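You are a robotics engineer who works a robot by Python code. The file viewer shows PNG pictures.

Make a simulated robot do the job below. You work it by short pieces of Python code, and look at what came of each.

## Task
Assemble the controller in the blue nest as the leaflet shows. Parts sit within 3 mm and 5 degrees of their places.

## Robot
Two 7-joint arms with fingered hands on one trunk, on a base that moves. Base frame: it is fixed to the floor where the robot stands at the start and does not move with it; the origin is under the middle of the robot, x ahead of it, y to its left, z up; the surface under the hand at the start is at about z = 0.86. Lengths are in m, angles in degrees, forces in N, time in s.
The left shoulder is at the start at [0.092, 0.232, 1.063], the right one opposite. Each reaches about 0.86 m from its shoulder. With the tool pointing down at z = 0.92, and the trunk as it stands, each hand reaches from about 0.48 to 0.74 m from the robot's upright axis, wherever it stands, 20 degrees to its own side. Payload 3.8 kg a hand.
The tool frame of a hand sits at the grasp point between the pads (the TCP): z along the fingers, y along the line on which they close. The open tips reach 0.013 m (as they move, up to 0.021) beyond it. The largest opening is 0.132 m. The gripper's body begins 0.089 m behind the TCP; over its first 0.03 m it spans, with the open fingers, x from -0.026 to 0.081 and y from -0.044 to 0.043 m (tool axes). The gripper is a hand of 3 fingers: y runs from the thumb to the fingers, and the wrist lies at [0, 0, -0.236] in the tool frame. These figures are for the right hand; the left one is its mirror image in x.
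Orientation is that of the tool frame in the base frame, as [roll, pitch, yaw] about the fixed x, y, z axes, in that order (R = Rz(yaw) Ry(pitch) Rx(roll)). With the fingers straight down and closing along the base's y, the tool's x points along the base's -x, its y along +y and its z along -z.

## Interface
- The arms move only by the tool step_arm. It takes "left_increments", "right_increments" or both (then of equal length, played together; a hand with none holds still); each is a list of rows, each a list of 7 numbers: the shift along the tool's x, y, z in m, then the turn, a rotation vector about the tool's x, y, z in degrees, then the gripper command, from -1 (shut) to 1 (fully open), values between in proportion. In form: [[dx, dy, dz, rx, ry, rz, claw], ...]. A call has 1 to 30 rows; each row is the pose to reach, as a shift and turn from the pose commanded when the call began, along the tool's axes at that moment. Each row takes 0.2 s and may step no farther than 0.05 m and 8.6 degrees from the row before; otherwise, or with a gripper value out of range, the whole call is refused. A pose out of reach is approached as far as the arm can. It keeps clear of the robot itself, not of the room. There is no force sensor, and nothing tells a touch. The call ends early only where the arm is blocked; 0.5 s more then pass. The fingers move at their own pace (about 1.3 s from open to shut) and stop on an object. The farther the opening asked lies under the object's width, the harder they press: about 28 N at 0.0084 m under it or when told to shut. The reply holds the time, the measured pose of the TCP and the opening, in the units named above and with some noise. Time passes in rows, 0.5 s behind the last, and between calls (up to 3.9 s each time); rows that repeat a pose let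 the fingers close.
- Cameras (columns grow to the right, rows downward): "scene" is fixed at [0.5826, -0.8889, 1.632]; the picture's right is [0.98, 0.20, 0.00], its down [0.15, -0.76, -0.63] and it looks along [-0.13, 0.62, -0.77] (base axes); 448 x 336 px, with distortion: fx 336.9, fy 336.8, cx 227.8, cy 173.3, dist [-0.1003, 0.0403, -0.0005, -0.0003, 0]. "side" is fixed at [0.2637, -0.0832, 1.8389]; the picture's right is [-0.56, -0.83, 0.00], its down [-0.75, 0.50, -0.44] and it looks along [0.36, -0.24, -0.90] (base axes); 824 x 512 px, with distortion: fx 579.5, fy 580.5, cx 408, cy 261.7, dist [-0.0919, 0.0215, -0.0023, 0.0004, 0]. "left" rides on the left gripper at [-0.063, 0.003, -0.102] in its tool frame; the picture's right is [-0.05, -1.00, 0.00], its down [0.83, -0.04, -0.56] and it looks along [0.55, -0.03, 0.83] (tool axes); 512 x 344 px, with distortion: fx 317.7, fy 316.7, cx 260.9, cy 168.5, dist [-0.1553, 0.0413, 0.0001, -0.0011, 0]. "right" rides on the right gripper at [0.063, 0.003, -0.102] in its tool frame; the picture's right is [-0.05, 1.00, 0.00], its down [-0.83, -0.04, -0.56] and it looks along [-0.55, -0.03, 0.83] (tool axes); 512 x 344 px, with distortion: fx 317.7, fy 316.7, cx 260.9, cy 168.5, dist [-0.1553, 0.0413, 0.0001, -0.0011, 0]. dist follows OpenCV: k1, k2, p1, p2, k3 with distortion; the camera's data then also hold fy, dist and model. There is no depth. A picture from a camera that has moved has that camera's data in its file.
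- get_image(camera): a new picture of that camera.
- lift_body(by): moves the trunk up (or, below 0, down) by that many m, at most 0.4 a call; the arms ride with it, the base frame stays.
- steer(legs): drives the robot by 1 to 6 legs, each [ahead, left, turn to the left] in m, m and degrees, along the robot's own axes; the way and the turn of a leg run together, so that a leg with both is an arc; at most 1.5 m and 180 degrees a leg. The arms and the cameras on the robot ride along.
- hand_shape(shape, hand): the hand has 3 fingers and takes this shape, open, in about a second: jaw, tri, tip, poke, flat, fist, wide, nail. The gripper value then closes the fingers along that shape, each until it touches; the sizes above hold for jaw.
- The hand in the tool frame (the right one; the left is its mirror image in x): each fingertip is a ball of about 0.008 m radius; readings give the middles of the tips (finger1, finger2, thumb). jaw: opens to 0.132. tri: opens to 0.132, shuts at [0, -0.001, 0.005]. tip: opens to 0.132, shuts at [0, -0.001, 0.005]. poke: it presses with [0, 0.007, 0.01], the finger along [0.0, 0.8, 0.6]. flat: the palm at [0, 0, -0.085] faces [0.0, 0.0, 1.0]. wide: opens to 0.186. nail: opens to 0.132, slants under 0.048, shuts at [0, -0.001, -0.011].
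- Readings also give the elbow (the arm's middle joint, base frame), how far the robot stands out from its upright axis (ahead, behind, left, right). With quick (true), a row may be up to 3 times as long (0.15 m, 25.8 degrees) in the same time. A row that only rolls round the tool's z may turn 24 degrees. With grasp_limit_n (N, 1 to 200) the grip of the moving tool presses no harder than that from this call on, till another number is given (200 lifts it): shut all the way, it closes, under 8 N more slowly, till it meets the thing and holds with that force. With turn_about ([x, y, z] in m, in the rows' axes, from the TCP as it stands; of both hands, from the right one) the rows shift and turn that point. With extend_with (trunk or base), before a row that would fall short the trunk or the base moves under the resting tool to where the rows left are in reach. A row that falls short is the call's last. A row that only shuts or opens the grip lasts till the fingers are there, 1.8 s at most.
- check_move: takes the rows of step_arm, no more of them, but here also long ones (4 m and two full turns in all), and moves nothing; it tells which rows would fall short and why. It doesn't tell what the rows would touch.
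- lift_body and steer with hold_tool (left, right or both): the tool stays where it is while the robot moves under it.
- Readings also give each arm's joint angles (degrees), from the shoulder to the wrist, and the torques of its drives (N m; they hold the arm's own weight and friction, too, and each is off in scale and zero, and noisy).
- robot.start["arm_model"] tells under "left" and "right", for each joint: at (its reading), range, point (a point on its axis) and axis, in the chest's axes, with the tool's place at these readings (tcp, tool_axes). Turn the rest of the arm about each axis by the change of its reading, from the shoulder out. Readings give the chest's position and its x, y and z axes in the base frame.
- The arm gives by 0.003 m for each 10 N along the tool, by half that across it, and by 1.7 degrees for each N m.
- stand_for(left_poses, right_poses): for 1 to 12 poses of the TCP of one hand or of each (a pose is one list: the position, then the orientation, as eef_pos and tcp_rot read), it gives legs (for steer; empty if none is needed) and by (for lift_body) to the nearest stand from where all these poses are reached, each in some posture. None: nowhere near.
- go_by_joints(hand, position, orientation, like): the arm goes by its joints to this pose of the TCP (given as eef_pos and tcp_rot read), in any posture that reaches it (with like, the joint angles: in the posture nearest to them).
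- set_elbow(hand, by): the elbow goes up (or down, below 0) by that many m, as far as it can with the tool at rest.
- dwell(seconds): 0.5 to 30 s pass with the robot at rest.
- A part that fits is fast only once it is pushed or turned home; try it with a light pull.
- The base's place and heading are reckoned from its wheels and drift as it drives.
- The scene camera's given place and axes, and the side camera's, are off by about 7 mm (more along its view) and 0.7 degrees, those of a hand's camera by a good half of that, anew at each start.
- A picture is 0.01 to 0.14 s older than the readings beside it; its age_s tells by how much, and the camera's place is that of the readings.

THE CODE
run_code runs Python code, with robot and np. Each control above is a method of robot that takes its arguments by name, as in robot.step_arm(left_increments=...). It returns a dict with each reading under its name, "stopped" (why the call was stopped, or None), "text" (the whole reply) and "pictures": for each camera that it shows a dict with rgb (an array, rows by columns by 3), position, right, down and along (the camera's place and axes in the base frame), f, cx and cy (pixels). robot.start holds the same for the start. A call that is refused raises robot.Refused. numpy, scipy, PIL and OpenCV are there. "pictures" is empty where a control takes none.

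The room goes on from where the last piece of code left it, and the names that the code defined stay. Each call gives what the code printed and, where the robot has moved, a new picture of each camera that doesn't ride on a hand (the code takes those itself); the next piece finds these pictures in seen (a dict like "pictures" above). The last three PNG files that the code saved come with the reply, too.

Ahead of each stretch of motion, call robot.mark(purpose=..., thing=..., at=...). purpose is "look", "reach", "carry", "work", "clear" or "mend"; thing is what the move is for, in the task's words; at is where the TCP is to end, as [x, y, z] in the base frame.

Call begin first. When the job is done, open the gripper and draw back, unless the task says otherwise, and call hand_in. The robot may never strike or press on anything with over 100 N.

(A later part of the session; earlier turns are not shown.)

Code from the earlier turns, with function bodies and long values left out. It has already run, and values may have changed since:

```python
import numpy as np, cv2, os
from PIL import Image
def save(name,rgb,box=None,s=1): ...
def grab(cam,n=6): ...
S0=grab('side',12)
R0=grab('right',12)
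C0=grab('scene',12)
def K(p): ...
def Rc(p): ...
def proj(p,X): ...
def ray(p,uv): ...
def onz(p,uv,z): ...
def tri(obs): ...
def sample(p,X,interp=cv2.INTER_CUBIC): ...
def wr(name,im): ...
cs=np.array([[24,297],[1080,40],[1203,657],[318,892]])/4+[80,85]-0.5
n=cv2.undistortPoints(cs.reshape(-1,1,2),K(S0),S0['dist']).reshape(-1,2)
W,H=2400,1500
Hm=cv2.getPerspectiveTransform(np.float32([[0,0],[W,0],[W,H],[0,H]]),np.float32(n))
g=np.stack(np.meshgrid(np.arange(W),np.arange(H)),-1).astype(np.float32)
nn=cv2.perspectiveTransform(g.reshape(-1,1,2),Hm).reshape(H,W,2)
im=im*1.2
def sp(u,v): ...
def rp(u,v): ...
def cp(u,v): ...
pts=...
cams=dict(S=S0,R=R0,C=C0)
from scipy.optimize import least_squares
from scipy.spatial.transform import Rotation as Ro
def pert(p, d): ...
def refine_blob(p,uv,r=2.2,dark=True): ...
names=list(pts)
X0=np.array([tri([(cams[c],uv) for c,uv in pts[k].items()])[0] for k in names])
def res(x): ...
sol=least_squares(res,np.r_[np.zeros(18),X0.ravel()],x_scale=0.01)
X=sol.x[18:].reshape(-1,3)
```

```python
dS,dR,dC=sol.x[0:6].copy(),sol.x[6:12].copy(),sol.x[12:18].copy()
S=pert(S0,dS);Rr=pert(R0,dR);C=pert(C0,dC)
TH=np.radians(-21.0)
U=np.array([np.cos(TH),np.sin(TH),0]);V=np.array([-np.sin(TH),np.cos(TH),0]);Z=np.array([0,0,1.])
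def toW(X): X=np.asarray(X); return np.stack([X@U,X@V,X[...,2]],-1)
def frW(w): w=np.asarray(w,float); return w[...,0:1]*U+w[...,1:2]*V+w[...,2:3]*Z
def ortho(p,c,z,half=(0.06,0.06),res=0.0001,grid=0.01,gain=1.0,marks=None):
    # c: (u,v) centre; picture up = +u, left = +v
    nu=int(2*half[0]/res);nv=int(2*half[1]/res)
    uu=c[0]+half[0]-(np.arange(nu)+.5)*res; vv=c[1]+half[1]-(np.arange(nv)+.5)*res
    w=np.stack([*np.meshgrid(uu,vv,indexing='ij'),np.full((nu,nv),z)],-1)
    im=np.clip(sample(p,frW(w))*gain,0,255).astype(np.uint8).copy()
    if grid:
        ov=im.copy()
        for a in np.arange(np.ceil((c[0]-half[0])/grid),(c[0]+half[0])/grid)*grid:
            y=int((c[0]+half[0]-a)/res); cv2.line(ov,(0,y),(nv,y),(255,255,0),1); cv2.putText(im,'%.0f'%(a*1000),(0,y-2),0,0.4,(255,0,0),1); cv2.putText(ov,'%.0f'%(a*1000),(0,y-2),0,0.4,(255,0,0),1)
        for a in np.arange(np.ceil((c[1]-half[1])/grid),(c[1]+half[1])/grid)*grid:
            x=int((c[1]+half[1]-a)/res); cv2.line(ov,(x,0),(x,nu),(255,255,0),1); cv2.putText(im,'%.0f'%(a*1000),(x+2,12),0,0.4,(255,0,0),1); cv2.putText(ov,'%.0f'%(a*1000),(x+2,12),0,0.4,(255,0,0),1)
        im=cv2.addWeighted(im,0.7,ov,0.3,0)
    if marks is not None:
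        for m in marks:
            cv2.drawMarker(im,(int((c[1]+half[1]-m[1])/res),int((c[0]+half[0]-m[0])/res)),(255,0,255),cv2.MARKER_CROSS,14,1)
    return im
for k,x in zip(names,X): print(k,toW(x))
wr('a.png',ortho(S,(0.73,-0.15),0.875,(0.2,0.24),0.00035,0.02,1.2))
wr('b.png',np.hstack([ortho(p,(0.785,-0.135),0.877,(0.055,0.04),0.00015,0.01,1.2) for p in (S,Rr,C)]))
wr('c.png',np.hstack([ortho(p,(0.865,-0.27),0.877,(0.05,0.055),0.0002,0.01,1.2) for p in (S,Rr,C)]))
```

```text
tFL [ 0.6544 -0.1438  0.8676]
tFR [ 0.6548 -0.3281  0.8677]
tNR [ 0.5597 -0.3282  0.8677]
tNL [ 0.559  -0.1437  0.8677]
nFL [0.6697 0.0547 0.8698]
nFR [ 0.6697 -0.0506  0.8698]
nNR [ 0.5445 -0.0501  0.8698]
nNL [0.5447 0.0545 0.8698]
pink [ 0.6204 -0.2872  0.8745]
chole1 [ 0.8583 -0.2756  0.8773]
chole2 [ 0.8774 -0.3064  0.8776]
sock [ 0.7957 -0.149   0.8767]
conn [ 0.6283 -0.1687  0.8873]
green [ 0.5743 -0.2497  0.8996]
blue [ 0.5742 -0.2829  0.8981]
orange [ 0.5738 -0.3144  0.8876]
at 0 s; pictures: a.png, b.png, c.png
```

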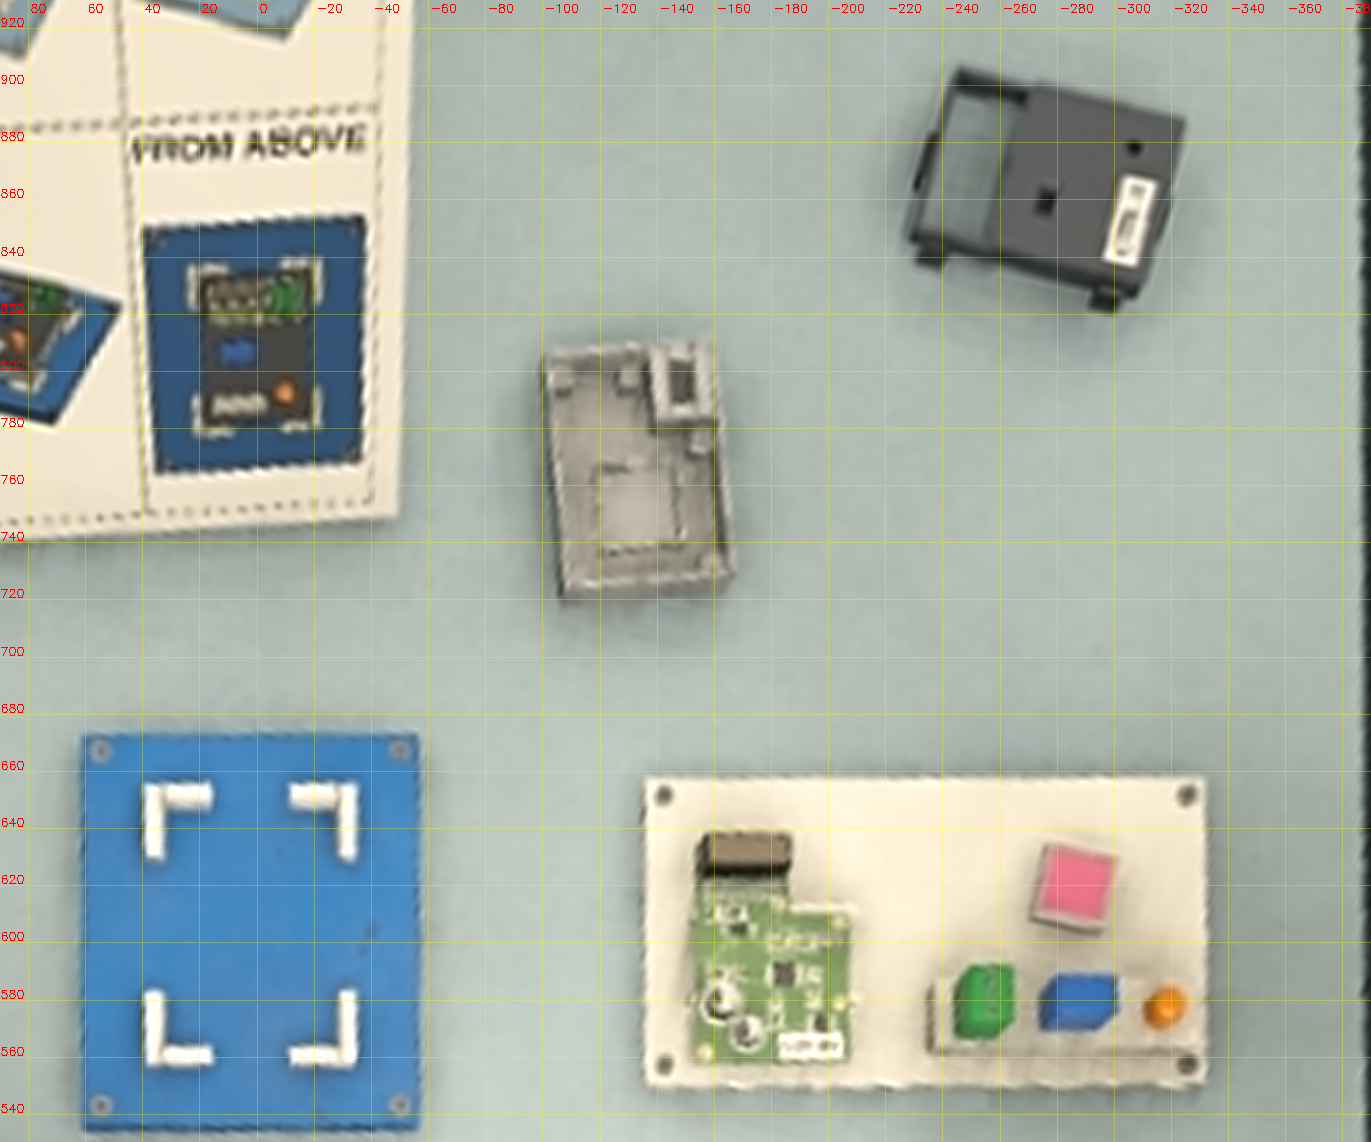

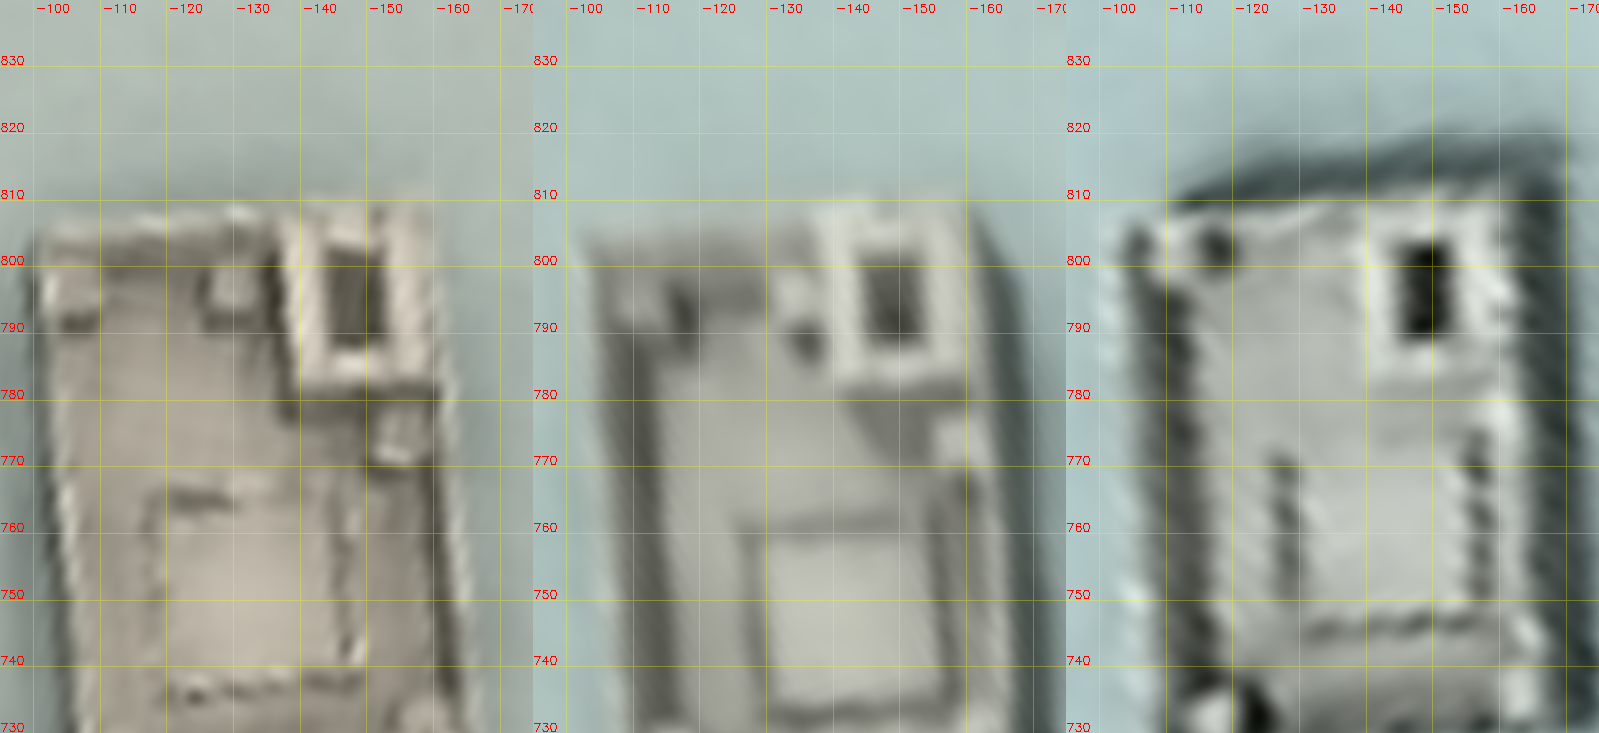

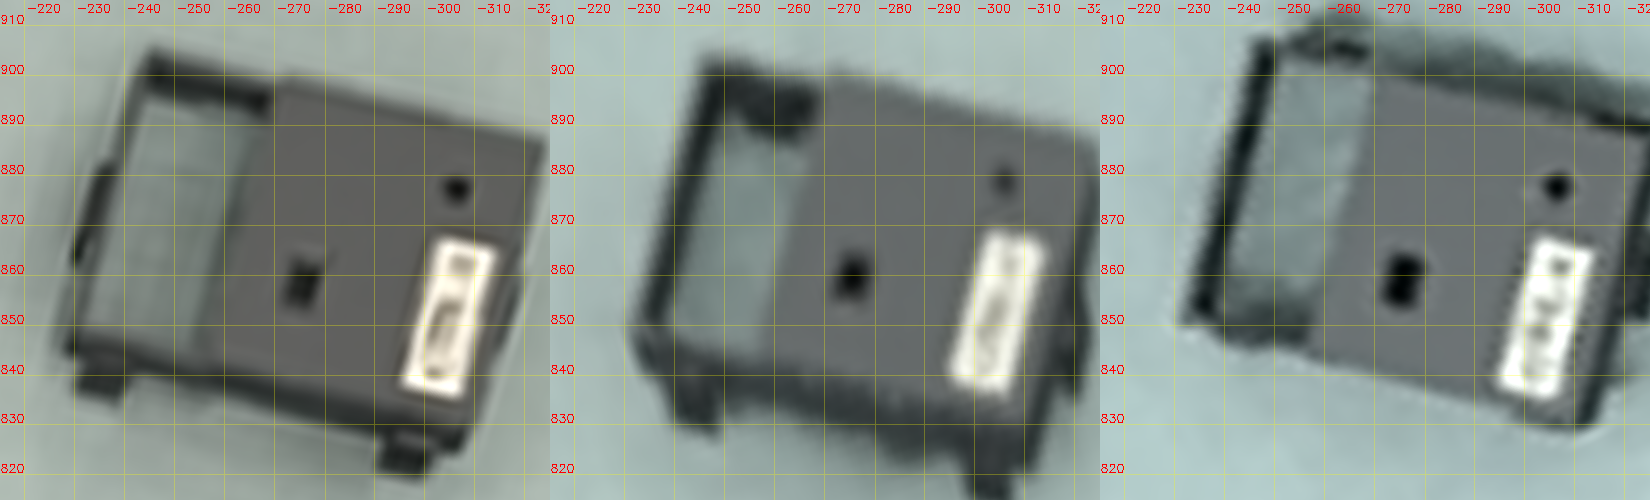

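```python
def Rpsi(psi,tilt=0):
    return Ro.from_euler('z',np.degrees(TH)+psi,degrees=True).as_matrix()@np.diag([-1.,1,-1])
def pose(w,psi):
    return list(map(float,frW(w)))+list(map(float,Ro.from_matrix(Rpsi(psi)).as_euler('xyz',degrees=True)))
P=[((0.766,-0.133,0.875),3.5),((0.607,0.002,0.88),0),((0.62,-0.287,0.875),-10),((0.628,-0.169,0.885),90),((0.574,-0.25,0.9),90),((0.574,-0.314,0.89),90),((0.865,-0.275,0.875),77),((0.64,0.01,0.89),90),((0.865,-0.275,0.95),77),((0.607,0,0.96),0),((0.574,-0.314,0.96),90),((0.58,0,0.96),90)]
r=robot.stand_for(right_poses=[pose(*p) for p in P]); print(r['text'])
P2=[(p[0],p[1]-180 if p[1]==90 else p[1]) for p in P]
r=robot.stand_for(right_poses=[pose(*p) for p in P2]); print(r['text'])
print('edge',toW(onz(S,[[400,419],[600,374]],0.863)))
for nm,a,b in [('leaf BR',(380.3,249.5),(305,191)),('leaf TR',(349.5,95),(447,100))]:
    print(nm,a)
X_,e=tri([(S,sp(303,524)),(C,cp(778,401)),(Rr,rp(897,830))]); print(toW(X_),e)
X_,e=tri([(C,(383,219)),(Rr,rp(697,1125))]); print(toW(X_),e)
save('a.png',C0['rgb'],None,3)
save('b.png',S0['rgb'],None,1.8)
```

```text
legs: [[0.225, -0.075, 0.0]]
by: -0.1
legs: [[0.225, -0.075, 0.0]]
by: -0.1
edge [[ 0.4425 -0.0157  0.863 ]
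 [ 0.4366 -0.3667  0.863 ]]
leaf BR (380.3, 249.5)
leaf TR (349.5, 95)
[ 0.7552 -0.0482  0.8646] [1.25, 1.73, 0.59]
[ 0.98   -0.0067  0.8388] [8.23, 8.23]
at 0 s; pictures: scene, side, a.png, b.png
```

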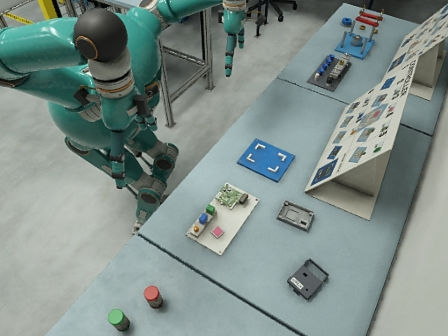

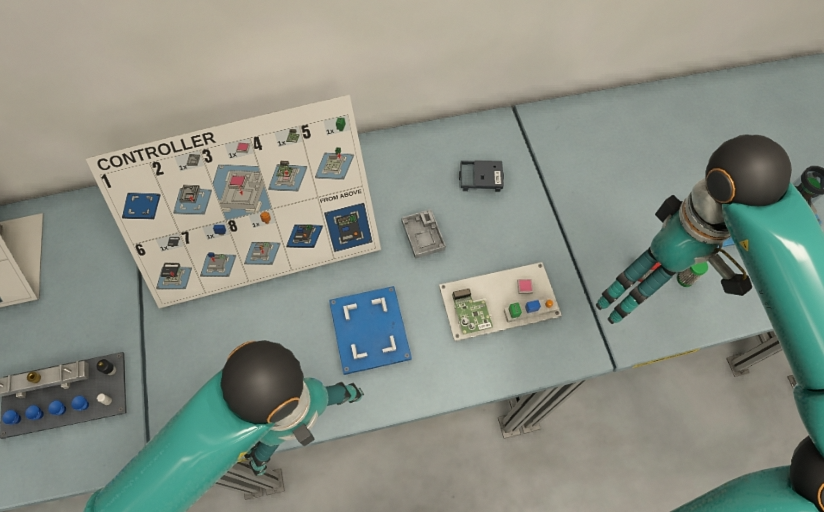

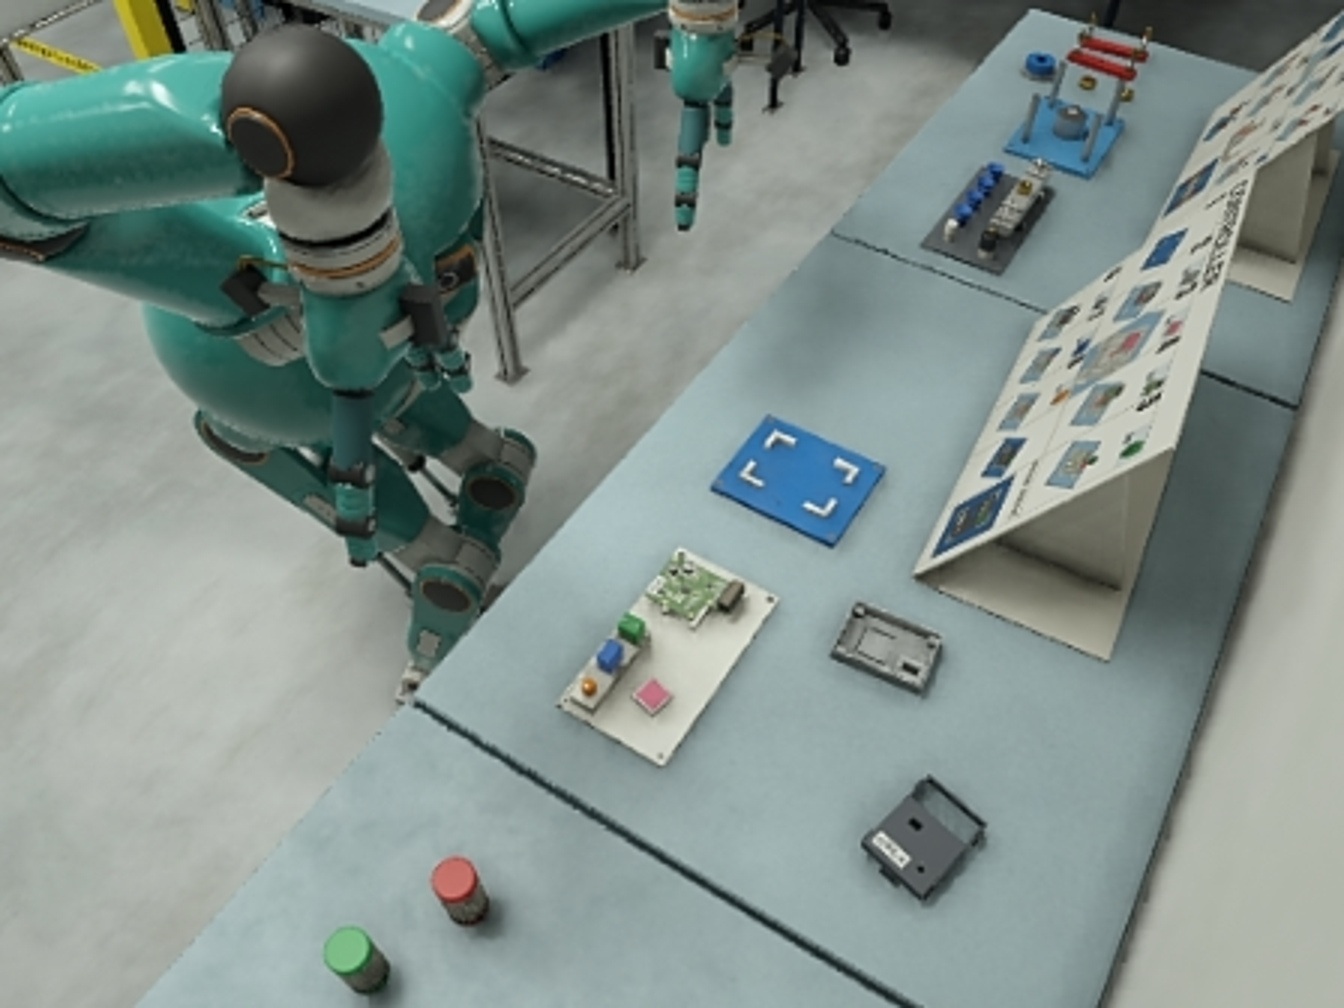

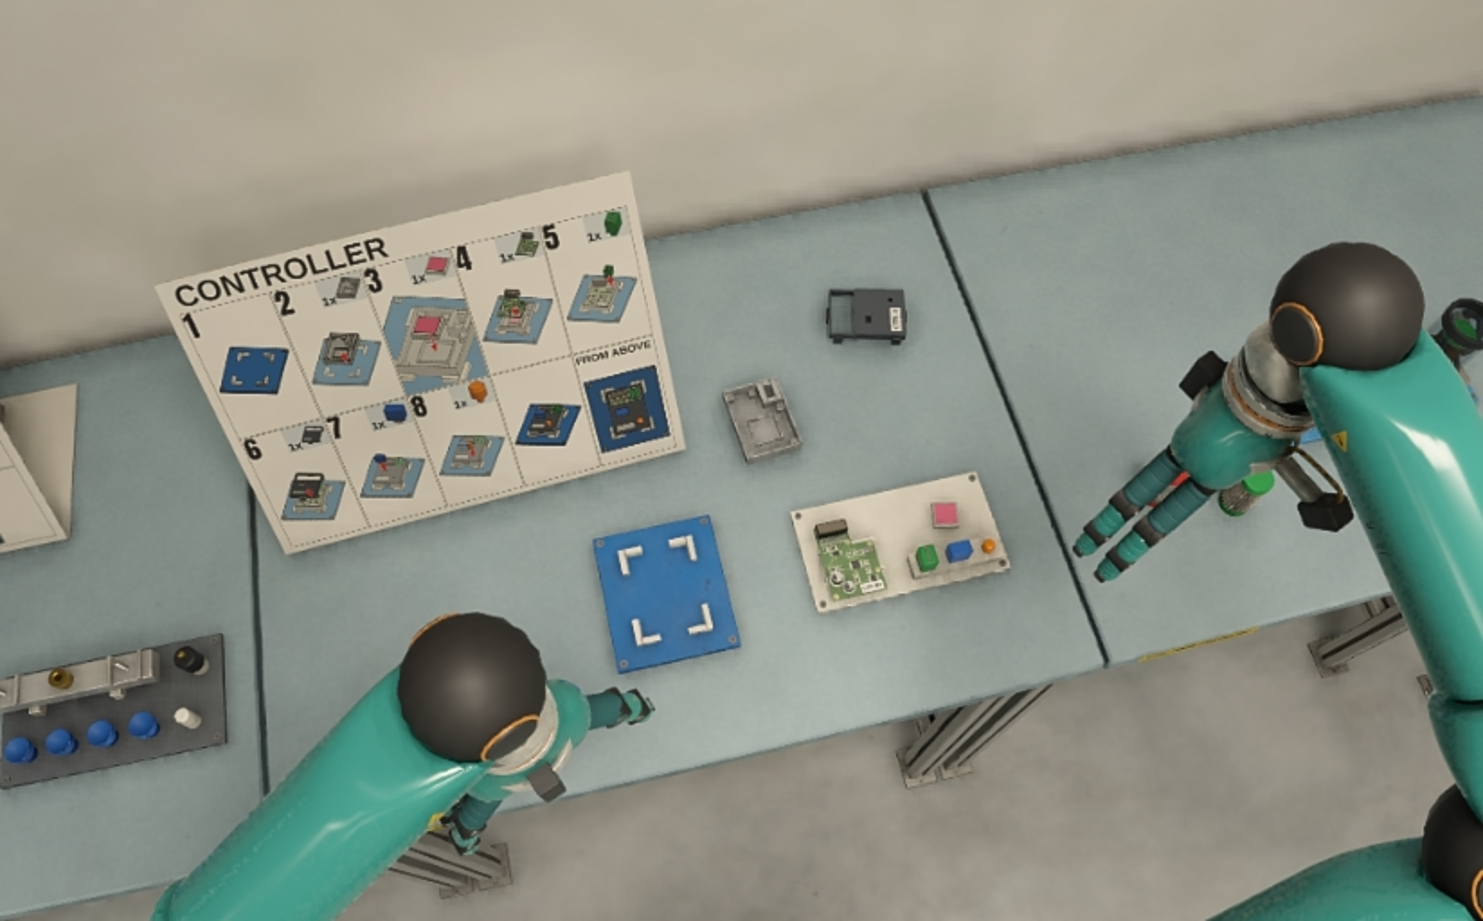

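```python
AM=robot.start['arm_model']
def fk(side,q,chest=None):
    m=AM[side]; T=np.eye(4); pts_=[];axs=[]
    for i in range(7):
        a=np.array(m['axis'][i]);a=a/np.linalg.norm(a);p=np.array(m['point'][i])
        pts_.append(T[:3,:3]@p+T[:3,3]);axs.append(T[:3,:3]@a)
        Ri=Ro.from_rotvec(a*np.radians(q[i]-m['at'][i])).as_matrix()
        Ti=np.eye(4);Ti[:3,:3]=Ri;Ti[:3,3]=p-Ri@p;T=T@Ti
    P_=T[:3,:3]@np.array(m['tcp'])+T[:3,3]; R_=T[:3,:3]@np.array(m['tool_axes']).T
    cp_,cR=chest
    return cp_+cR@P_, cR@R_, cp_+np.array(pts_)@cR.T, np.array(axs)@cR.T
def chest_of(r): return (np.array(r['chest position']),np.array(r['chest axes']).T)
ch0=chest_of(robot.start)
o=fk('right',robot.start['right_joint angles'],ch0); print(o[0],o[1],o[2])
def ik(side,P_,R_,chest,q0,w=0.0):
    rg=np.array(AM[side]['range']);mid=rg.mean(1);hw=(rg[:,1]-rg[:,0])/2
    def f(q):
        p,R2,_,_=fk(side,q,chest)
        return np.r_[(p-P_)*1000,np.degrees(Ro.from_matrix(R2@R_.T).as_rotvec())*3,w*((q-mid)/hw)**5]
    s=least_squares(f,np.clip(q0,rg[:,0]+.1,rg[:,1]-.1),bounds=(rg[:,0],rg[:,1]),max_nfev=60)
    return s.x,np.linalg.norm(s.fun[:6])
def chest_at(dx,dy,turn=0):
    Rz=Ro.from_euler('z',turn,degrees=True).as_matrix()
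    return (Rz@ch0[0]+[dx,dy,0],Rz@ch0[1])
import time
for st in [(0.15,0,0),(0.15,0.03,0),(0.13,-0.03,0),(0.17,-0.06,0),(0.17,0.0,-21),(0.2,-0.05,-21)]:
    print(st)
    for p in P[:8]:
        q,e=ik('right',frW(p[0]),Rpsi(p[1]),chest_at(*st),np.array([90,70,-40,70,-60,100,30.]),0.5)
        print('  ',p,q.round(0),round(e,1))
```

```text
[ 0.3308 -0.5104  1.165 ] [[-1.      0.0006  0.0001]
 [ 0.0005  1.     -0.0002]
 [-0.0001 -0.0001 -1.    ]] [[ 0.0645 -0.1735  1.0389]
 [ 0.0825 -0.2401  1.0377]
 [ 0.0675 -0.3005  1.1119]
 [ 0.0618 -0.4427  1.2895]
 [ 0.141  -0.4765  1.3398]
 [ 0.3308 -0.5103  1.4013]
 [ 0.3308 -0.5103  1.3463]]
(0.15, 0, 0)
   ((0.766, -0.133, 0.875), 3.5) [118.  94. -88.  96. -76.  85. 135.] 0.0
   ((0.607, 0.002, 0.88), 0) [ 165.   77. -135.  126.  -66.   62.  172.] 0.0
   ((0.62, -0.287, 0.875), -10) [ 96. 132. -77. 122. -71.  76. 134.] 0.0
   ((0.628, -0.169, 0.885), 90) [ 58. 121. -29. 126. -67.  76.  56.] 0.0
   ((0.574, -0.25, 0.9), 90) [101. 137. -73. 133. -68.  80.  43.] 0.0
   ((0.574, -0.314, 0.89), 90) [110. 142. -85. 128. -73.  83.  30.] 0.0
   ((0.865, -0.275, 0.875), 77) [109.  88. -83.  56. -77.  89.  27.] 0.0
   ((0.64, 0.01, 0.89), 90) [119.  82. -77. 119. -76.  88.  85.] 0.0
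(0.15, 0.03, 0)
   ((0.766, -0.133, 0.875), 3.5) [114.  95. -85.  93. -77.  86. 130.] 0.0
   ((0.607, 0.002, 0.88), 0) [ 146.   89. -113.  127.  -73.   75.  172.] 0.0
   ((0.62, -0.287, 0.875), -10) [ 97. 133. -79. 117. -71.  76. 128.] 0.0
   ((0.628, -0.169, 0.885), 90) [ 71. 122. -44. 124. -68.  76.  50.] 0.0
   ((0.574, -0.25, 0.9), 90) [109. 137. -81. 129. -71.  84.  38.] 0.0
   ((0.574, -0.314, 0.89), 90) [107. 143. -86. 122. -72.  82.  24.] 0.0
   ((0.865, -0.275, 0.875), 77) [112.  86. -90.  47. -73.  89.  20.] 0.0
   ((0.64, 0.01, 0.89), 90) [120.  87. -80. 119. -76.  87.  80.] 0.0
(0.13, -0.03, 0)
   ((0.766, -0.133, 0.875), 3.5) [124.  88. -95.  94. -75.  83. 138.] 0.0
   ((0.607, 0.002, 0.88), 0) [ 163.   69. -134.  122.  -62.   59.  172.] 0.0
   ((0.62, -0.287, 0.875), -10) [ 84. 129. -64. 124. -69.  73. 140.] 0.0
   ((0.628, -0.169, 0.885), 90) [ 80. 108. -43. 126. -74.  86.  65.] 0.0
   ((0.574, -0.25, 0.9), 90) [ 94. 131. -64. 134. -67.  79.  50.] 0.0
   ((0.574, -0.314, 0.89), 90) [103. 138. -79. 130. -71.  80.  37.] 0.0
   ((0.865, -0.275, 0.875), 77) [112.  85. -86.  56. -76.  89.  31.] 0.0
   ((0.64, 0.01, 0.89), 90) [118.  75. -75. 114. -78.  90.  87.] 0.0
(0.17, -0.06, 0)
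   ((0.766, -0.133, 0.875), 3.5) [124.  92. -93. 106. -76.  83. 147.] 0.0
   ((0.607, 0.002, 0.88), 0) [ 170.   62. -140.  126.  -55.   51.  172.] 8.7
   ((0.62, -0.287, 0.875), -10) [ 93. 134. -71. 134. -70.  74. 145.] 0.0
   ((0.628, -0.169, 0.885), 90) [ 44. 109.  -4. 133. -71.  86.  73.] 0.0
   ((0.574, -0.25, 0.9), 90) [ 97. 136. -63. 144. -65.  78.  54.] 0.0
   ((0.574, -0.314, 0.89), 90) [115. 144. -85. 140. -72.  85.  42.] 0.0
   ((0.865, -0.275, 0.875), 77) [112.  94. -85.  76. -76.  87.  41.] 0.0
   ((0.64, 0.01, 0.89), 90) [120.  73. -76. 122. -76.  88.  97.] 0.0
(0.17, 0.0, -21)
   ((0.766, -0.133, 0.875), 3.5) [129.  60. -97.  79. -71.  82. 129.] 0.0
   ((0.607, 0.002, 0.88), 0) [ 149.   53. -111.  111.  -64.   65.  166.] 0.0
   ((0.62, -0.287, 0.875), -10) [121.  98. -89. 114. -77.  83. 141.] 0.0
   ((0.628, -0.169, 0.885), 90) [110.  80. -68. 115. -79.  92.  61.] 0.0
   ((0.574, -0.25, 0.9), 90) [107. 100. -66. 125. -74.  90.  52.] 0.0
   ((0.574, -0.314, 0.89), 90) [ 95. 108. -60. 120. -74.  87.  39.] 0.0
   ((0.865, -0.275, 0.875), 77) [120.  42. -89.  12. -76.  94.  10.] 0.2
   ((0.64, 0.01, 0.89), 90) [132.  53. -89. 103. -73.  82.  77.] 0.0
(0.2, -0.05, -21)
   ((0.766, -0.133, 0.875), 3.5) [129.  62. -94.  91. -73.  81. 141.] 0.0
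   ((0.607, 0.002, 0.88), 0) [ 158.   45. -116.  116.  -58.   57.  172.] 0.0
   ((0.62, -0.287, 0.875), -10) [116. 100. -81. 126. -77.  84. 151.] 0.0
   ((0.628, -0.169, 0.885), 90) [114.  79. -70. 125. -77.  90.  73.] 0.0
   ((0.574, -0.25, 0.9), 90) [ 88.  96. -40. 135. -73.  95.  64.] 0.0
   ((0.574, -0.314, 0.89), 90) [ -1. 110.  39. 127. -71.  86.  47.] 0.0
   ((0.865, -0.275, 0.875), 77) [122.  61. -91.  57. -75.  88.  35.] 0.0
   ((0.64, 0.01, 0.89), 90) [133.  48. -87. 109. -73.  81.  87.] 0.0
at 0 s; pictures: none, as the robot has not moved
```

```python
PP=[((0.766,-0.133,0.875),183.5),((0.607,0.002,0.88),180),((0.607,0.002,0.97),180),((0.59,0.002,0.88),90),((0.62,-0.287,0.875),80),((0.574,-0.314,0.89),90),((0.574,-0.314,0.97),90),((0.865,-0.275,0.875),77),((0.865,-0.275,0.95),257),((0.607,0.002,0.88),0)]
for st in [(0.15,-0.04,-10),(0.16,-0.06,-15),(0.17,-0.03,-10),(0.17,-0.07,-21)]:
    print(st, toW(np.array([st[0],st[1],0])))
    for p in PP:
        q,e=ik('right',frW(p[0]),Rpsi(p[1]),chest_at(*st),np.array([90,90,-60,90,-70,90,130-p[1]]),0.5)
        print('  ',p,q.round(0),round(e,1))
```

```text
(0.15, -0.04, -10) [0.1544 0.0164 0.    ]
   ((0.766, -0.133, 0.875), 183.5) [119.  73. -83.  90. -78.  87. -40.] 0.0
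   ((0.607, 0.002, 0.88), 180) [127.  63. -84. 117. -76.  83.   2.] 0.0
   ((0.607, 0.002, 0.97), 180) [139.  64. -85. 111. -64.  89.  -3.] 0.0
   ((0.59, 0.002, 0.88), 90) [130.  63. -87. 120. -75.  81.  94.] 0.0
   ((0.62, -0.287, 0.875), 80) [ 62. 113. -31. 122. -72.  81.  57.] 0.0
   ((0.574, -0.314, 0.89), 90) [ 83. 125. -55. 130. -68.  77.  42.] 0.0
   ((0.574, -0.314, 0.97), 90) [ 81. 127. -40. 123. -58.  89.  39.] 0.0
   ((0.865, -0.275, 0.875), 77) [116.  70. -85.  53. -78.  90.  32.] 0.0
   ((0.865, -0.275, 0.95), 257) [ 128.   69.  -95.   46.  -72.   96. -152.] 0.0
   ((0.607, 0.002, 0.88), 0) [ 156.   57. -121.  116.  -61.   60.  172.] 0.0
(0.16, -0.06, -15) [0.1709 0.0013 0.    ]
   ((0.766, -0.133, 0.875), 183.5) [121.  65. -83.  88. -78.  87. -38.] 0.0
   ((0.607, 0.002, 0.88), 180) [132.  53. -87. 113. -75.  81.   2.] 0.0
   ((0.607, 0.002, 0.97), 180) [140.  55. -83. 108. -64.  88.  -2.] 0.0
   ((0.59, 0.002, 0.88), 90) [132.  54. -86. 116. -75.  80.  95.] 0.0
   ((0.62, -0.287, 0.875), 80) [114. 103. -80. 124. -77.  84.  63.] 0.0
   ((0.574, -0.314, 0.89), 90) [ 58. 118. -24. 129. -68.  79.  48.] 0.0
   ((0.574, -0.314, 0.97), 90) [ 61. 118. -13. 123. -59.  92.  46.] 0.0
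   ((0.865, -0.275, 0.875), 77) [117.  63. -83.  53. -80.  91.  35.] 0.0
   ((0.865, -0.275, 0.95), 257) [ 127.   62.  -88.   47.  -76.   98. -148.] 0.0
   ((0.607, 0.002, 0.88), 0) [ 156.   48. -118.  113.  -58.   59.  172.] 0.0
(0.17, -0.03, -10) [0.1695 0.0329 0.    ]
   ((0.766, -0.133, 0.875), 183.5) [116.  77. -80.  94. -79.  88. -39.] 0.0
   ((0.607, 0.002, 0.88), 180) [127.  66. -84. 122. -76.  83.   3.] 0.0
   ((0.607, 0.002, 0.97), 180) [137.  67. -80. 116. -65.  91.  -0.] 0.0
   ((0.59, 0.002, 0.88), 90) [123.  66. -78. 125. -77.  86.  97.] 0.0
   ((0.62, -0.287, 0.875), 80) [ 66. 119. -39. 124. -70.  76.  53.] 0.0
   ((0.574, -0.314, 0.89), 90) [ 95. 128. -67. 131. -69.  79.  39.] 0.0
   ((0.574, -0.314, 0.97), 90) [ 92. 130. -50. 125. -59.  90.  37.] 0.0
   ((0.865, -0.275, 0.875), 77) [118.  75. -90.  59. -75.  88.  33.] 0.0
   ((0.865, -0.275, 0.95), 257) [ 124.   74.  -85.   53.  -78.   98. -149.] 0.0
   ((0.607, 0.002, 0.88), 0) [ 161.   59. -126.  121.  -60.   57.  172.] 0.0
(0.17, -0.07, -21) [ 0.1838 -0.0044  0.    ]
   ((0.766, -0.133, 0.875), 183.5) [127.  55. -89.  84. -75.  84. -39.] 0.0
   ((0.607, 0.002, 0.88), 180) [133.  45. -86. 108. -74.  81.   1.] 0.0
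   ((0.607, 0.002, 0.97), 180) [141.  46. -82. 103. -64.  88.  -3.] 0.0
   ((0.59, 0.002, 0.88), 90) [133.  45. -86. 112. -74.  80.  94.] 0.0
   ((0.62, -0.287, 0.875), 80) [119.  93. -83. 123. -77.  84.  65.] 0.0
   ((0.574, -0.314, 0.89), 90) [114. 103. -76. 131. -74.  86.  53.] 0.0
   ((0.574, -0.314, 0.97), 90) [130. 103. -78. 125. -65.  97.  52.] 0.0
   ((0.865, -0.275, 0.875), 77) [119.  53. -82.  48. -81.  92.  34.] 0.0
   ((0.865, -0.275, 0.95), 257) [ 128.   51.  -85.   40.  -78.   98. -150.] 0.0
   ((0.607, 0.002, 0.88), 0) [ 157.   40. -116.  108.  -55.   58.  169.] 0.0
at 0 s; pictures: none, as the robot has not moved
```

```python
robot.mark(purpose='reach',thing='controller base (stand at the bench)',at=[0.35,-0.64,1.166])
r=robot.steer(legs=[[0.17,-0.04,-15]]); print(r['text']); last=r
```

```text
time_s: 1.8
left_eef_pos: [0.5733, -0.2198, 1.0941]
left_tcp_rot: [-180.0, 0.0, 165.1]
left_finger_gap: 0.1318
left_shape: jaw
left_fingertips: [[-0.0119, 0.0739, 0.0054], [0.0117, 0.0741, 0.0053], [0.0, -0.075, 0.0041]]
left_joint angles: [139.9, 32.6, -57.6, 78.5, -70.3, 114.7, -4.8]
left_joint torques: [16.29, 6.27, 5.92, -2.27, -0.18, -0.12, -0.32]
left_elbow: [0.5931, 0.048, 1.197]
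right_eef_pos: [0.3505, -0.6408, 1.1642]
right_tcp_rot: [179.9, 0.1, 165.0]
right_finger_gap: 0.1319
right_shape: jaw
right_fingertips: [[0.011, 0.0746, 0.0055], [-0.0116, 0.0746, 0.0051], [-0.0001, -0.0747, 0.004]]
right_joint angles: [52.9, 146.7, -21.1, 78.9, -40.8, 107.7, 79.9]
right_joint torques: [1.26, 10.19, 3.37, -2.19, 0.08, 0.25, 0.11]
right_elbow: [0.1098, -0.5061, 1.2918]
trunk travel left (down, up): [-0.35, 0.132]
robot x, y, heading: [0.1592, -0.0639, -14.9]
stands out: [0.525, 0.28, 0.3, 0.597]
chest position: [0.2093, -0.0737, 1.0502]
chest axes: [[0.844, -0.226, -0.4864], [0.2588, 0.9659, 0.0003], [0.4697, -0.1261, 0.8738]]
at 2 s; pictures: scene, side
```

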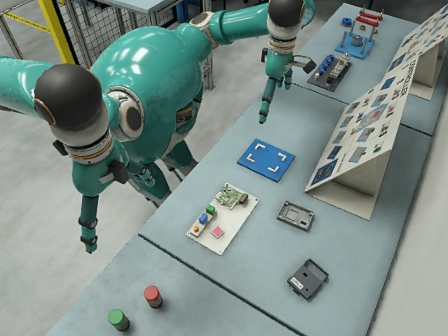

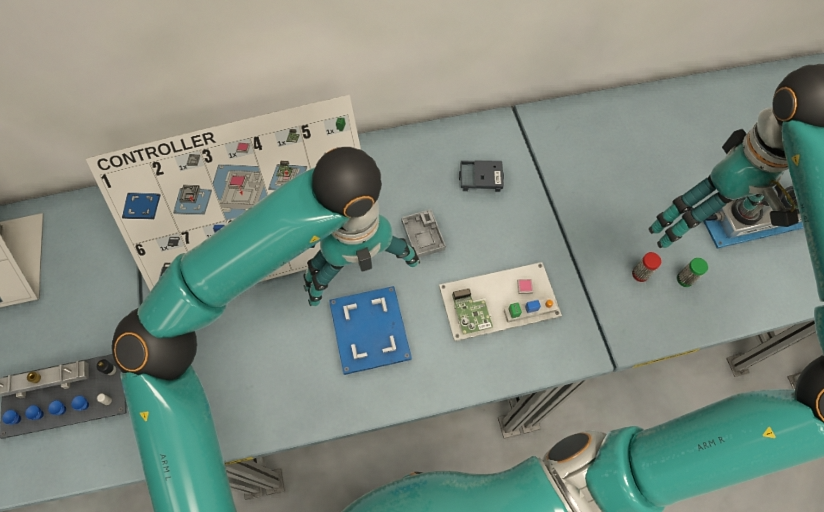

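```python
VW={}
def toolpose(r,h='right'):
    return np.array(r[h+'_eef_pos']),Ro.from_euler('xyz',r[h+'_tcp_rot'],degrees=True).as_matrix()
MOUNT={'right':(np.array([0.063,0.003,-0.102]),),'left':(np.array([-0.063,0.003,-0.102]),)}
def grab(cam,n=8,name=None):
    ps=[robot.get_image(camera=cam)['pictures'][cam] for i in range(n)]
    q=dict(ps[-1]); q['rgb']=np.mean([p['rgb'].astype(np.float32) for p in ps],0)
    for k in ('position','right','down','along'): q[k]=np.mean([p[k] for p in ps],0)
    q['sd']=np.std([p['position'] for p in ps],0); q['cam']=cam; q['read']={k:v for k,v in last.items() if k not in('pictures','text')}
    if name: VW[name]=q
    return q
R1=grab('right',10,'R1');L1=grab('left',10,'L1');S1=grab('side',6,'S1');C1=grab('scene',6,'C1')
print(R1['sd'],L1['sd'],R1['position'],L1['position'])
for h,p in (('right',R1),('left',L1)):
    P_,R_=toolpose(last,h); print(R_.T@(p['position']-P_), Rc(p)@R_)
P_,R_=toolpose(robot.start,'right'); p=robot.start['pictures']['right']; print(R_.T@(p['position']-P_), Rc(p)@R_)
print(R_.T@(R0['position']-P_), Rc(R0)@R_)
save('a.png',R1['rgb'],None,2);save('b.png',L1['rgb'],None,2)
import json; print(open('now.json').read()[:600]); print(sorted(os.listdir('pics'))[-5:])
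```

```text
[0. 0. 0.] [0. 0. 0.] [ 0.2893 -0.6216  1.2675] [ 0.6338 -0.2326  1.196 ]
[ 0.0639  0.0029 -0.1034] [[-0.0526  0.9986 -0.0002]
 [-0.8324 -0.044  -0.5524]
 [-0.5517 -0.0289  0.8336]]
[-0.0618  0.0032 -0.1019] [[-0.0515 -0.9987  0.0003]
 [ 0.8306 -0.043  -0.5553]
 [ 0.5546 -0.0283  0.8317]]
[ 0.0653  0.0048 -0.1023] [[-0.0503  0.9987  0.    ]
 [-0.8313 -0.0418 -0.5542]
 [-0.5535 -0.0279  0.8324]]
[ 0.0653  0.0048 -0.1023] [[-0.0503  0.9987  0.    ]
 [-0.8313 -0.0418 -0.5542]
 [-0.5535 -0.0279  0.8324]]
{"scene": "pics/044_scene", "side": "pics/044_side"}
['074_scene.png', '075_scene.json', '075_scene.png', '076_scene.json', '076_scene.png']
at 2 s; pictures: a.png, b.png
```

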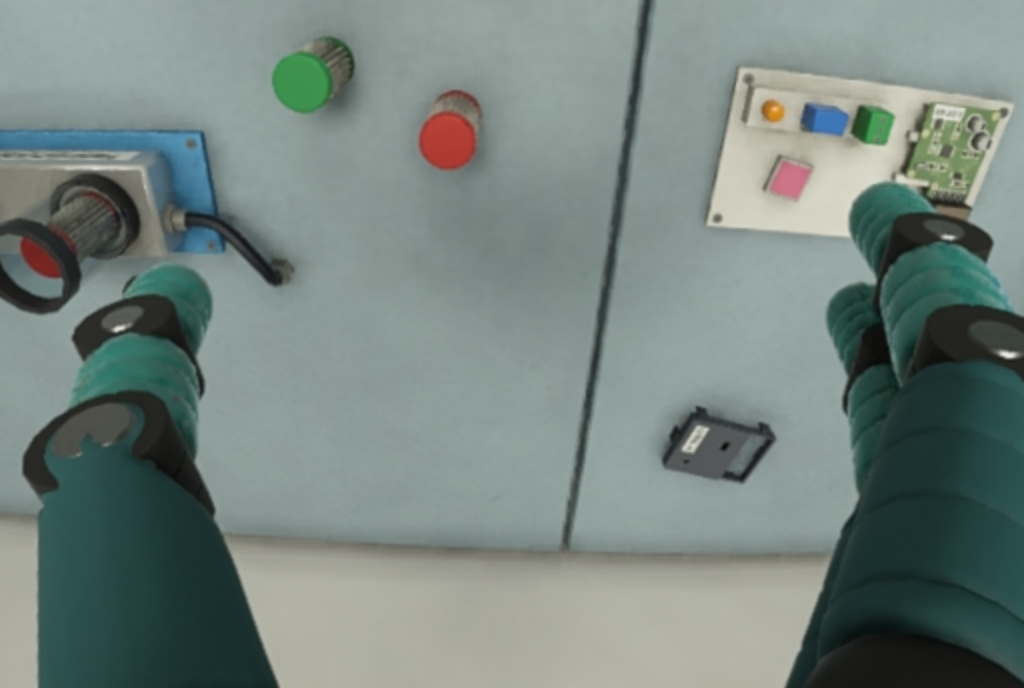

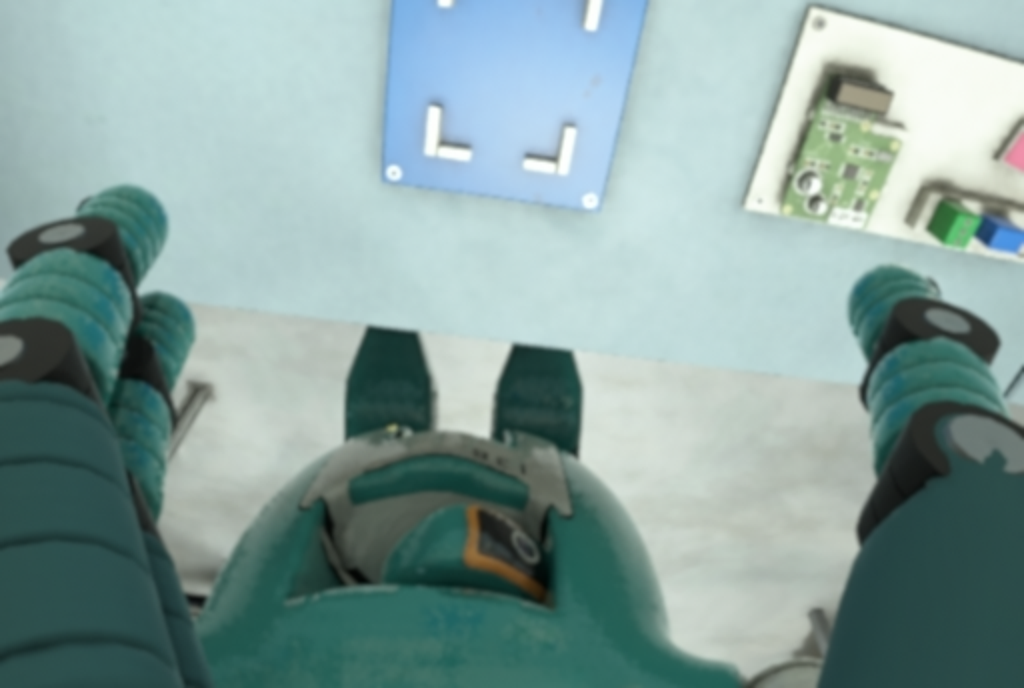

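```python
# nominal mounts
RM={'right':Rc(robot.start['pictures']['right'])@np.diag([-1.,1,-1]),'left':None}
Mx=np.diag([-1.,1,1]); RM['left']=np.diag([-1.,1,1])@RM['right']@Mx
PM={'right':np.array([0.063,0.003,-0.102]),'left':np.array([-0.063,0.003,-0.102])}
def tcp_from_cam(p,h):
    R_=Rc(p).T@RM[h]; return p['position']-R_@PM[h],R_
def psi_of(R_): 
    x=R_[:,0]; return (np.degrees(np.arctan2(-x[1],-x[0])-TH)+90)%360-90
def meas(h='right'):
    p=robot.get_image(camera=h)['pictures'][h]; return tcp_from_cam(p,h)
CMD={h:meas(h) for h in('right','left')}; GR={'right':1.0,'left':1.0}
for h in CMD: print(h,toW(CMD[h][0]),psi_of(CMD[h][1]),CMD[h][1][:,2])
from scipy.interpolate import CubicSpline,PchipInterpolator
def ease(n):
    t=np.arange(1,n+1)/n
    return 0.5*t+0.5*(t*t*(3-2*t))
def rows_from(h,poses,grips):
    P0,R0_=CMD[h]; out=[]
    for (P_,R_),g in zip(poses,grips):
        out.append([float(a) for a in np.r_[R0_.T@(P_-P0),np.degrees(Ro.from_matrix(R0_.T@R_).as_rotvec()),np.clip(g,-1,1)]])
    return out
def line(h,P1,R1_,n):
    P0,R0_=CMD[h]; rv=Ro.from_matrix(R0_.T@R1_).as_rotvec()
    return [(P0+(P1-P0)*s,R0_@Ro.from_rotvec(rv*s).as_matrix()) for s in ease(n)]
def left_park(psi,tilt,dist,tgt):
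    R_=Rpsi(psi)@Ro.from_euler('y',tilt,degrees=True).as_matrix()
    al=R_@RM['left'][2]; cam=frW(tgt)-al*dist
    return cam-R_@PM['left'],R_
chN=chest_of(last)
for psi in (95,110,120):
    Pl,Rl=left_park(psi,26,0.275,(0.607,0.002,0.885))
    q,e=ik('left',Pl,Rl,chN,np.array(last['left_joint angles']),0.5)
    print(psi,toW(Pl),toW(Rl[:,2]),q.round(0),e,toW(fk('left',q,chN)[2][3]))
Pl,Rl=left_park(110,26,0.275,(0.607,0.002,0.885))
n=17
lp=line('left',Pl,Rl,n); rp_=line('right',frW((0.65,-0.31,1.05)),Rpsi(92),n)
c=robot.check_move(left_increments=rows_from('left',lp,[1]*n),right_increments=rows_from('right',rp_,[1]*n)); print(c['text'])
```

```text
right [ 0.5558 -0.473   1.1655] 5.865009573930678 [ 0.0002  0.0021 -1.    ]
left [0.6126 0.0002 1.0941] 6.168624408122383 [-0.0012  0.0006 -1.    ]
95 [0.5905 0.1369 0.9599] [ 0.0382 -0.4367 -0.8988] [118.  79. -66. 121. -63.  71.  69.] 0.0006379662287528612 [0.4323 0.4963 1.1328]
110 [0.5562 0.128  0.9599] [ 0.1499 -0.4119 -0.8988] [108.  78. -50. 133. -73.  75.  98.] 0.0013515774934857272 [0.4319 0.5031 1.1058]
120 [0.5351 0.1173 0.9599] [ 0.2192 -0.3796 -0.8988] [109.  76. -47. 140. -77.  77. 117.] 0.003774741290332372 [0.4417 0.4957 1.106 ]
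every row is in reach
left fingertips at the last pose, as now bent (base frame): [[0.493, -0.07, 0.95], [0.492, -0.092, 0.961], [0.641, -0.084, 0.956]]
right fingertips at the last pose, as now bent (base frame): [[0.422, -0.51, 1.045], [0.43, -0.487, 1.045], [0.567, -0.547, 1.046]]
at 2 s; pictures: scene, side
```

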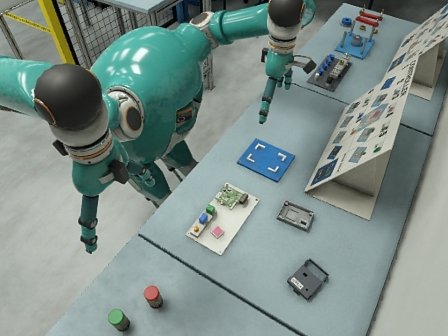

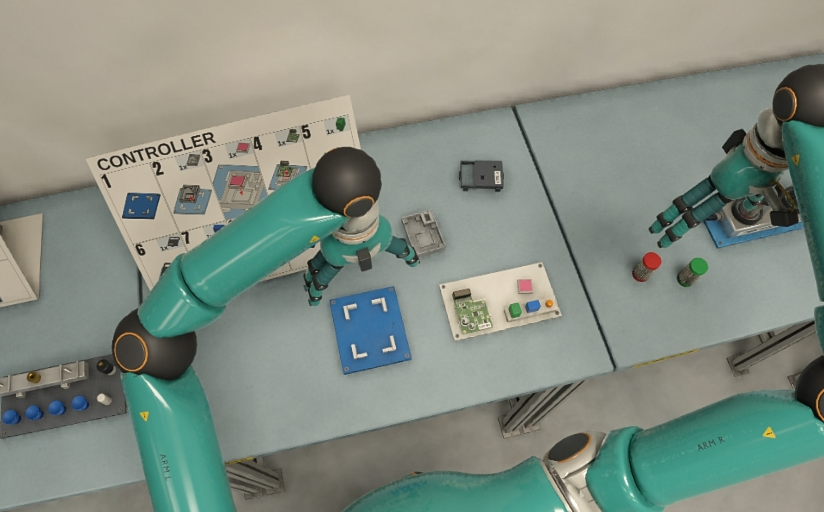

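```python
def play(right=None,left=None,gr=None,gl=None,show=True,**kw):
    global last
    a={}
    if right is not None:
        if gr is None: gr=GR['right']
        if np.isscalar(gr): gr=[gr]*len(right)
        a['right_increments']=rows_from('right',right,gr)
    if left is not None:
        if gl is None: gl=GR['left']
        if np.isscalar(gl): gl=[gl]*len(left)
        a['left_increments']=rows_from('left',left,gl)
    r=robot.step_arm(**a,**kw); last=r
    for h,ps,g in (('right',right,gr),('left',left,gl)):
        if ps is None: continue
        CMD[h]=ps[-1]; GR[h]=g[-1]
    if r['stopped']: print('STOPPED',r['stopped'],'\n',r['text'])
    if show: status()
    return r
def status(h='right'):
    P_,R_=meas(h); Pc,Rc_=CMD[h]
    print('t',last['time_s'],'TCP W',toW(P_)*1000,'psi %.2f'%psi_of(R_),'| meas-cmd mm',toW(P_-Pc)*1000,'rot',np.degrees(toW(Ro.from_matrix(R_@Rc_.T).as_rotvec())).round(2))
    print('  read-cam',toW(np.array(last[h+'_eef_pos'])-P_)*1000,'gap',last[h+'_finger_gap'],'tips',last[h+'_fingertips'])
    print('  q',last[h+'_joint angles'],'tau',last[h+'_joint torques'],'chest',last['chest position'])
Pl,Rl=left_park(105,26,0.29,(0.607,0.002,0.885))
n=17
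lp=line('left',Pl,Rl,n); rp_=line('right',frW((0.65,-0.31,1.05)),Rpsi(92),n)
robot.mark(purpose='reach',thing='controller base',at=[float(a) for a in frW((0.766,-0.133,0.88))])
play(right=rp_,left=lp); status('left')
R2=grab('right',10,'R2');L2=grab('left',10,'L2')
save('a.png',R2['rgb'],None,3);save('b.png',L2['rgb'],None,2)
```

```text
t 5.7 TCP W [ 648.8993 -309.6807 1050.3585] psi 91.90 | meas-cmd mm [-1.1007  0.3193  0.3585] rot [-0.31  0.02 -0.11]
  read-cam [ 1.1163 -1.0105 -1.3585] gap 0.1319 tips [[0.011, 0.0746, 0.0055], [-0.0116, 0.0746, 0.0051], [-0.0001, -0.0747, 0.004]]
  q [20.9, 137.2, 18.5, 95.7, -45.6, 90.3, 27.2] tau [5.85, 8.96, 4.4, -2.52, 0.12, 0.11, 0.2] chest [0.2084, -0.0744, 1.0489]
t 5.7 TCP W [564.2736 144.6368 968.0711] psi 105.22 | meas-cmd mm [0.6807 0.2668 0.5394] rot [-0.38 -0.15  0.24]
  read-cam [ 2.168  -0.1452 -0.3711] gap 0.1318 tips [[-0.0119, 0.0739, 0.0054], [0.0117, 0.0741, 0.0053], [0.0, -0.075, 0.0041]]
  q [125.3, 85.6, -71.8, 129.6, -63.5, 66.6, 82.0] tau [10.87, 2.7, 6.54, -3.28, -0.02, -0.45, -0.28] chest [0.2084, -0.0744, 1.0489]
at 6 s; pictures: scene, side, a.png, b.png
```

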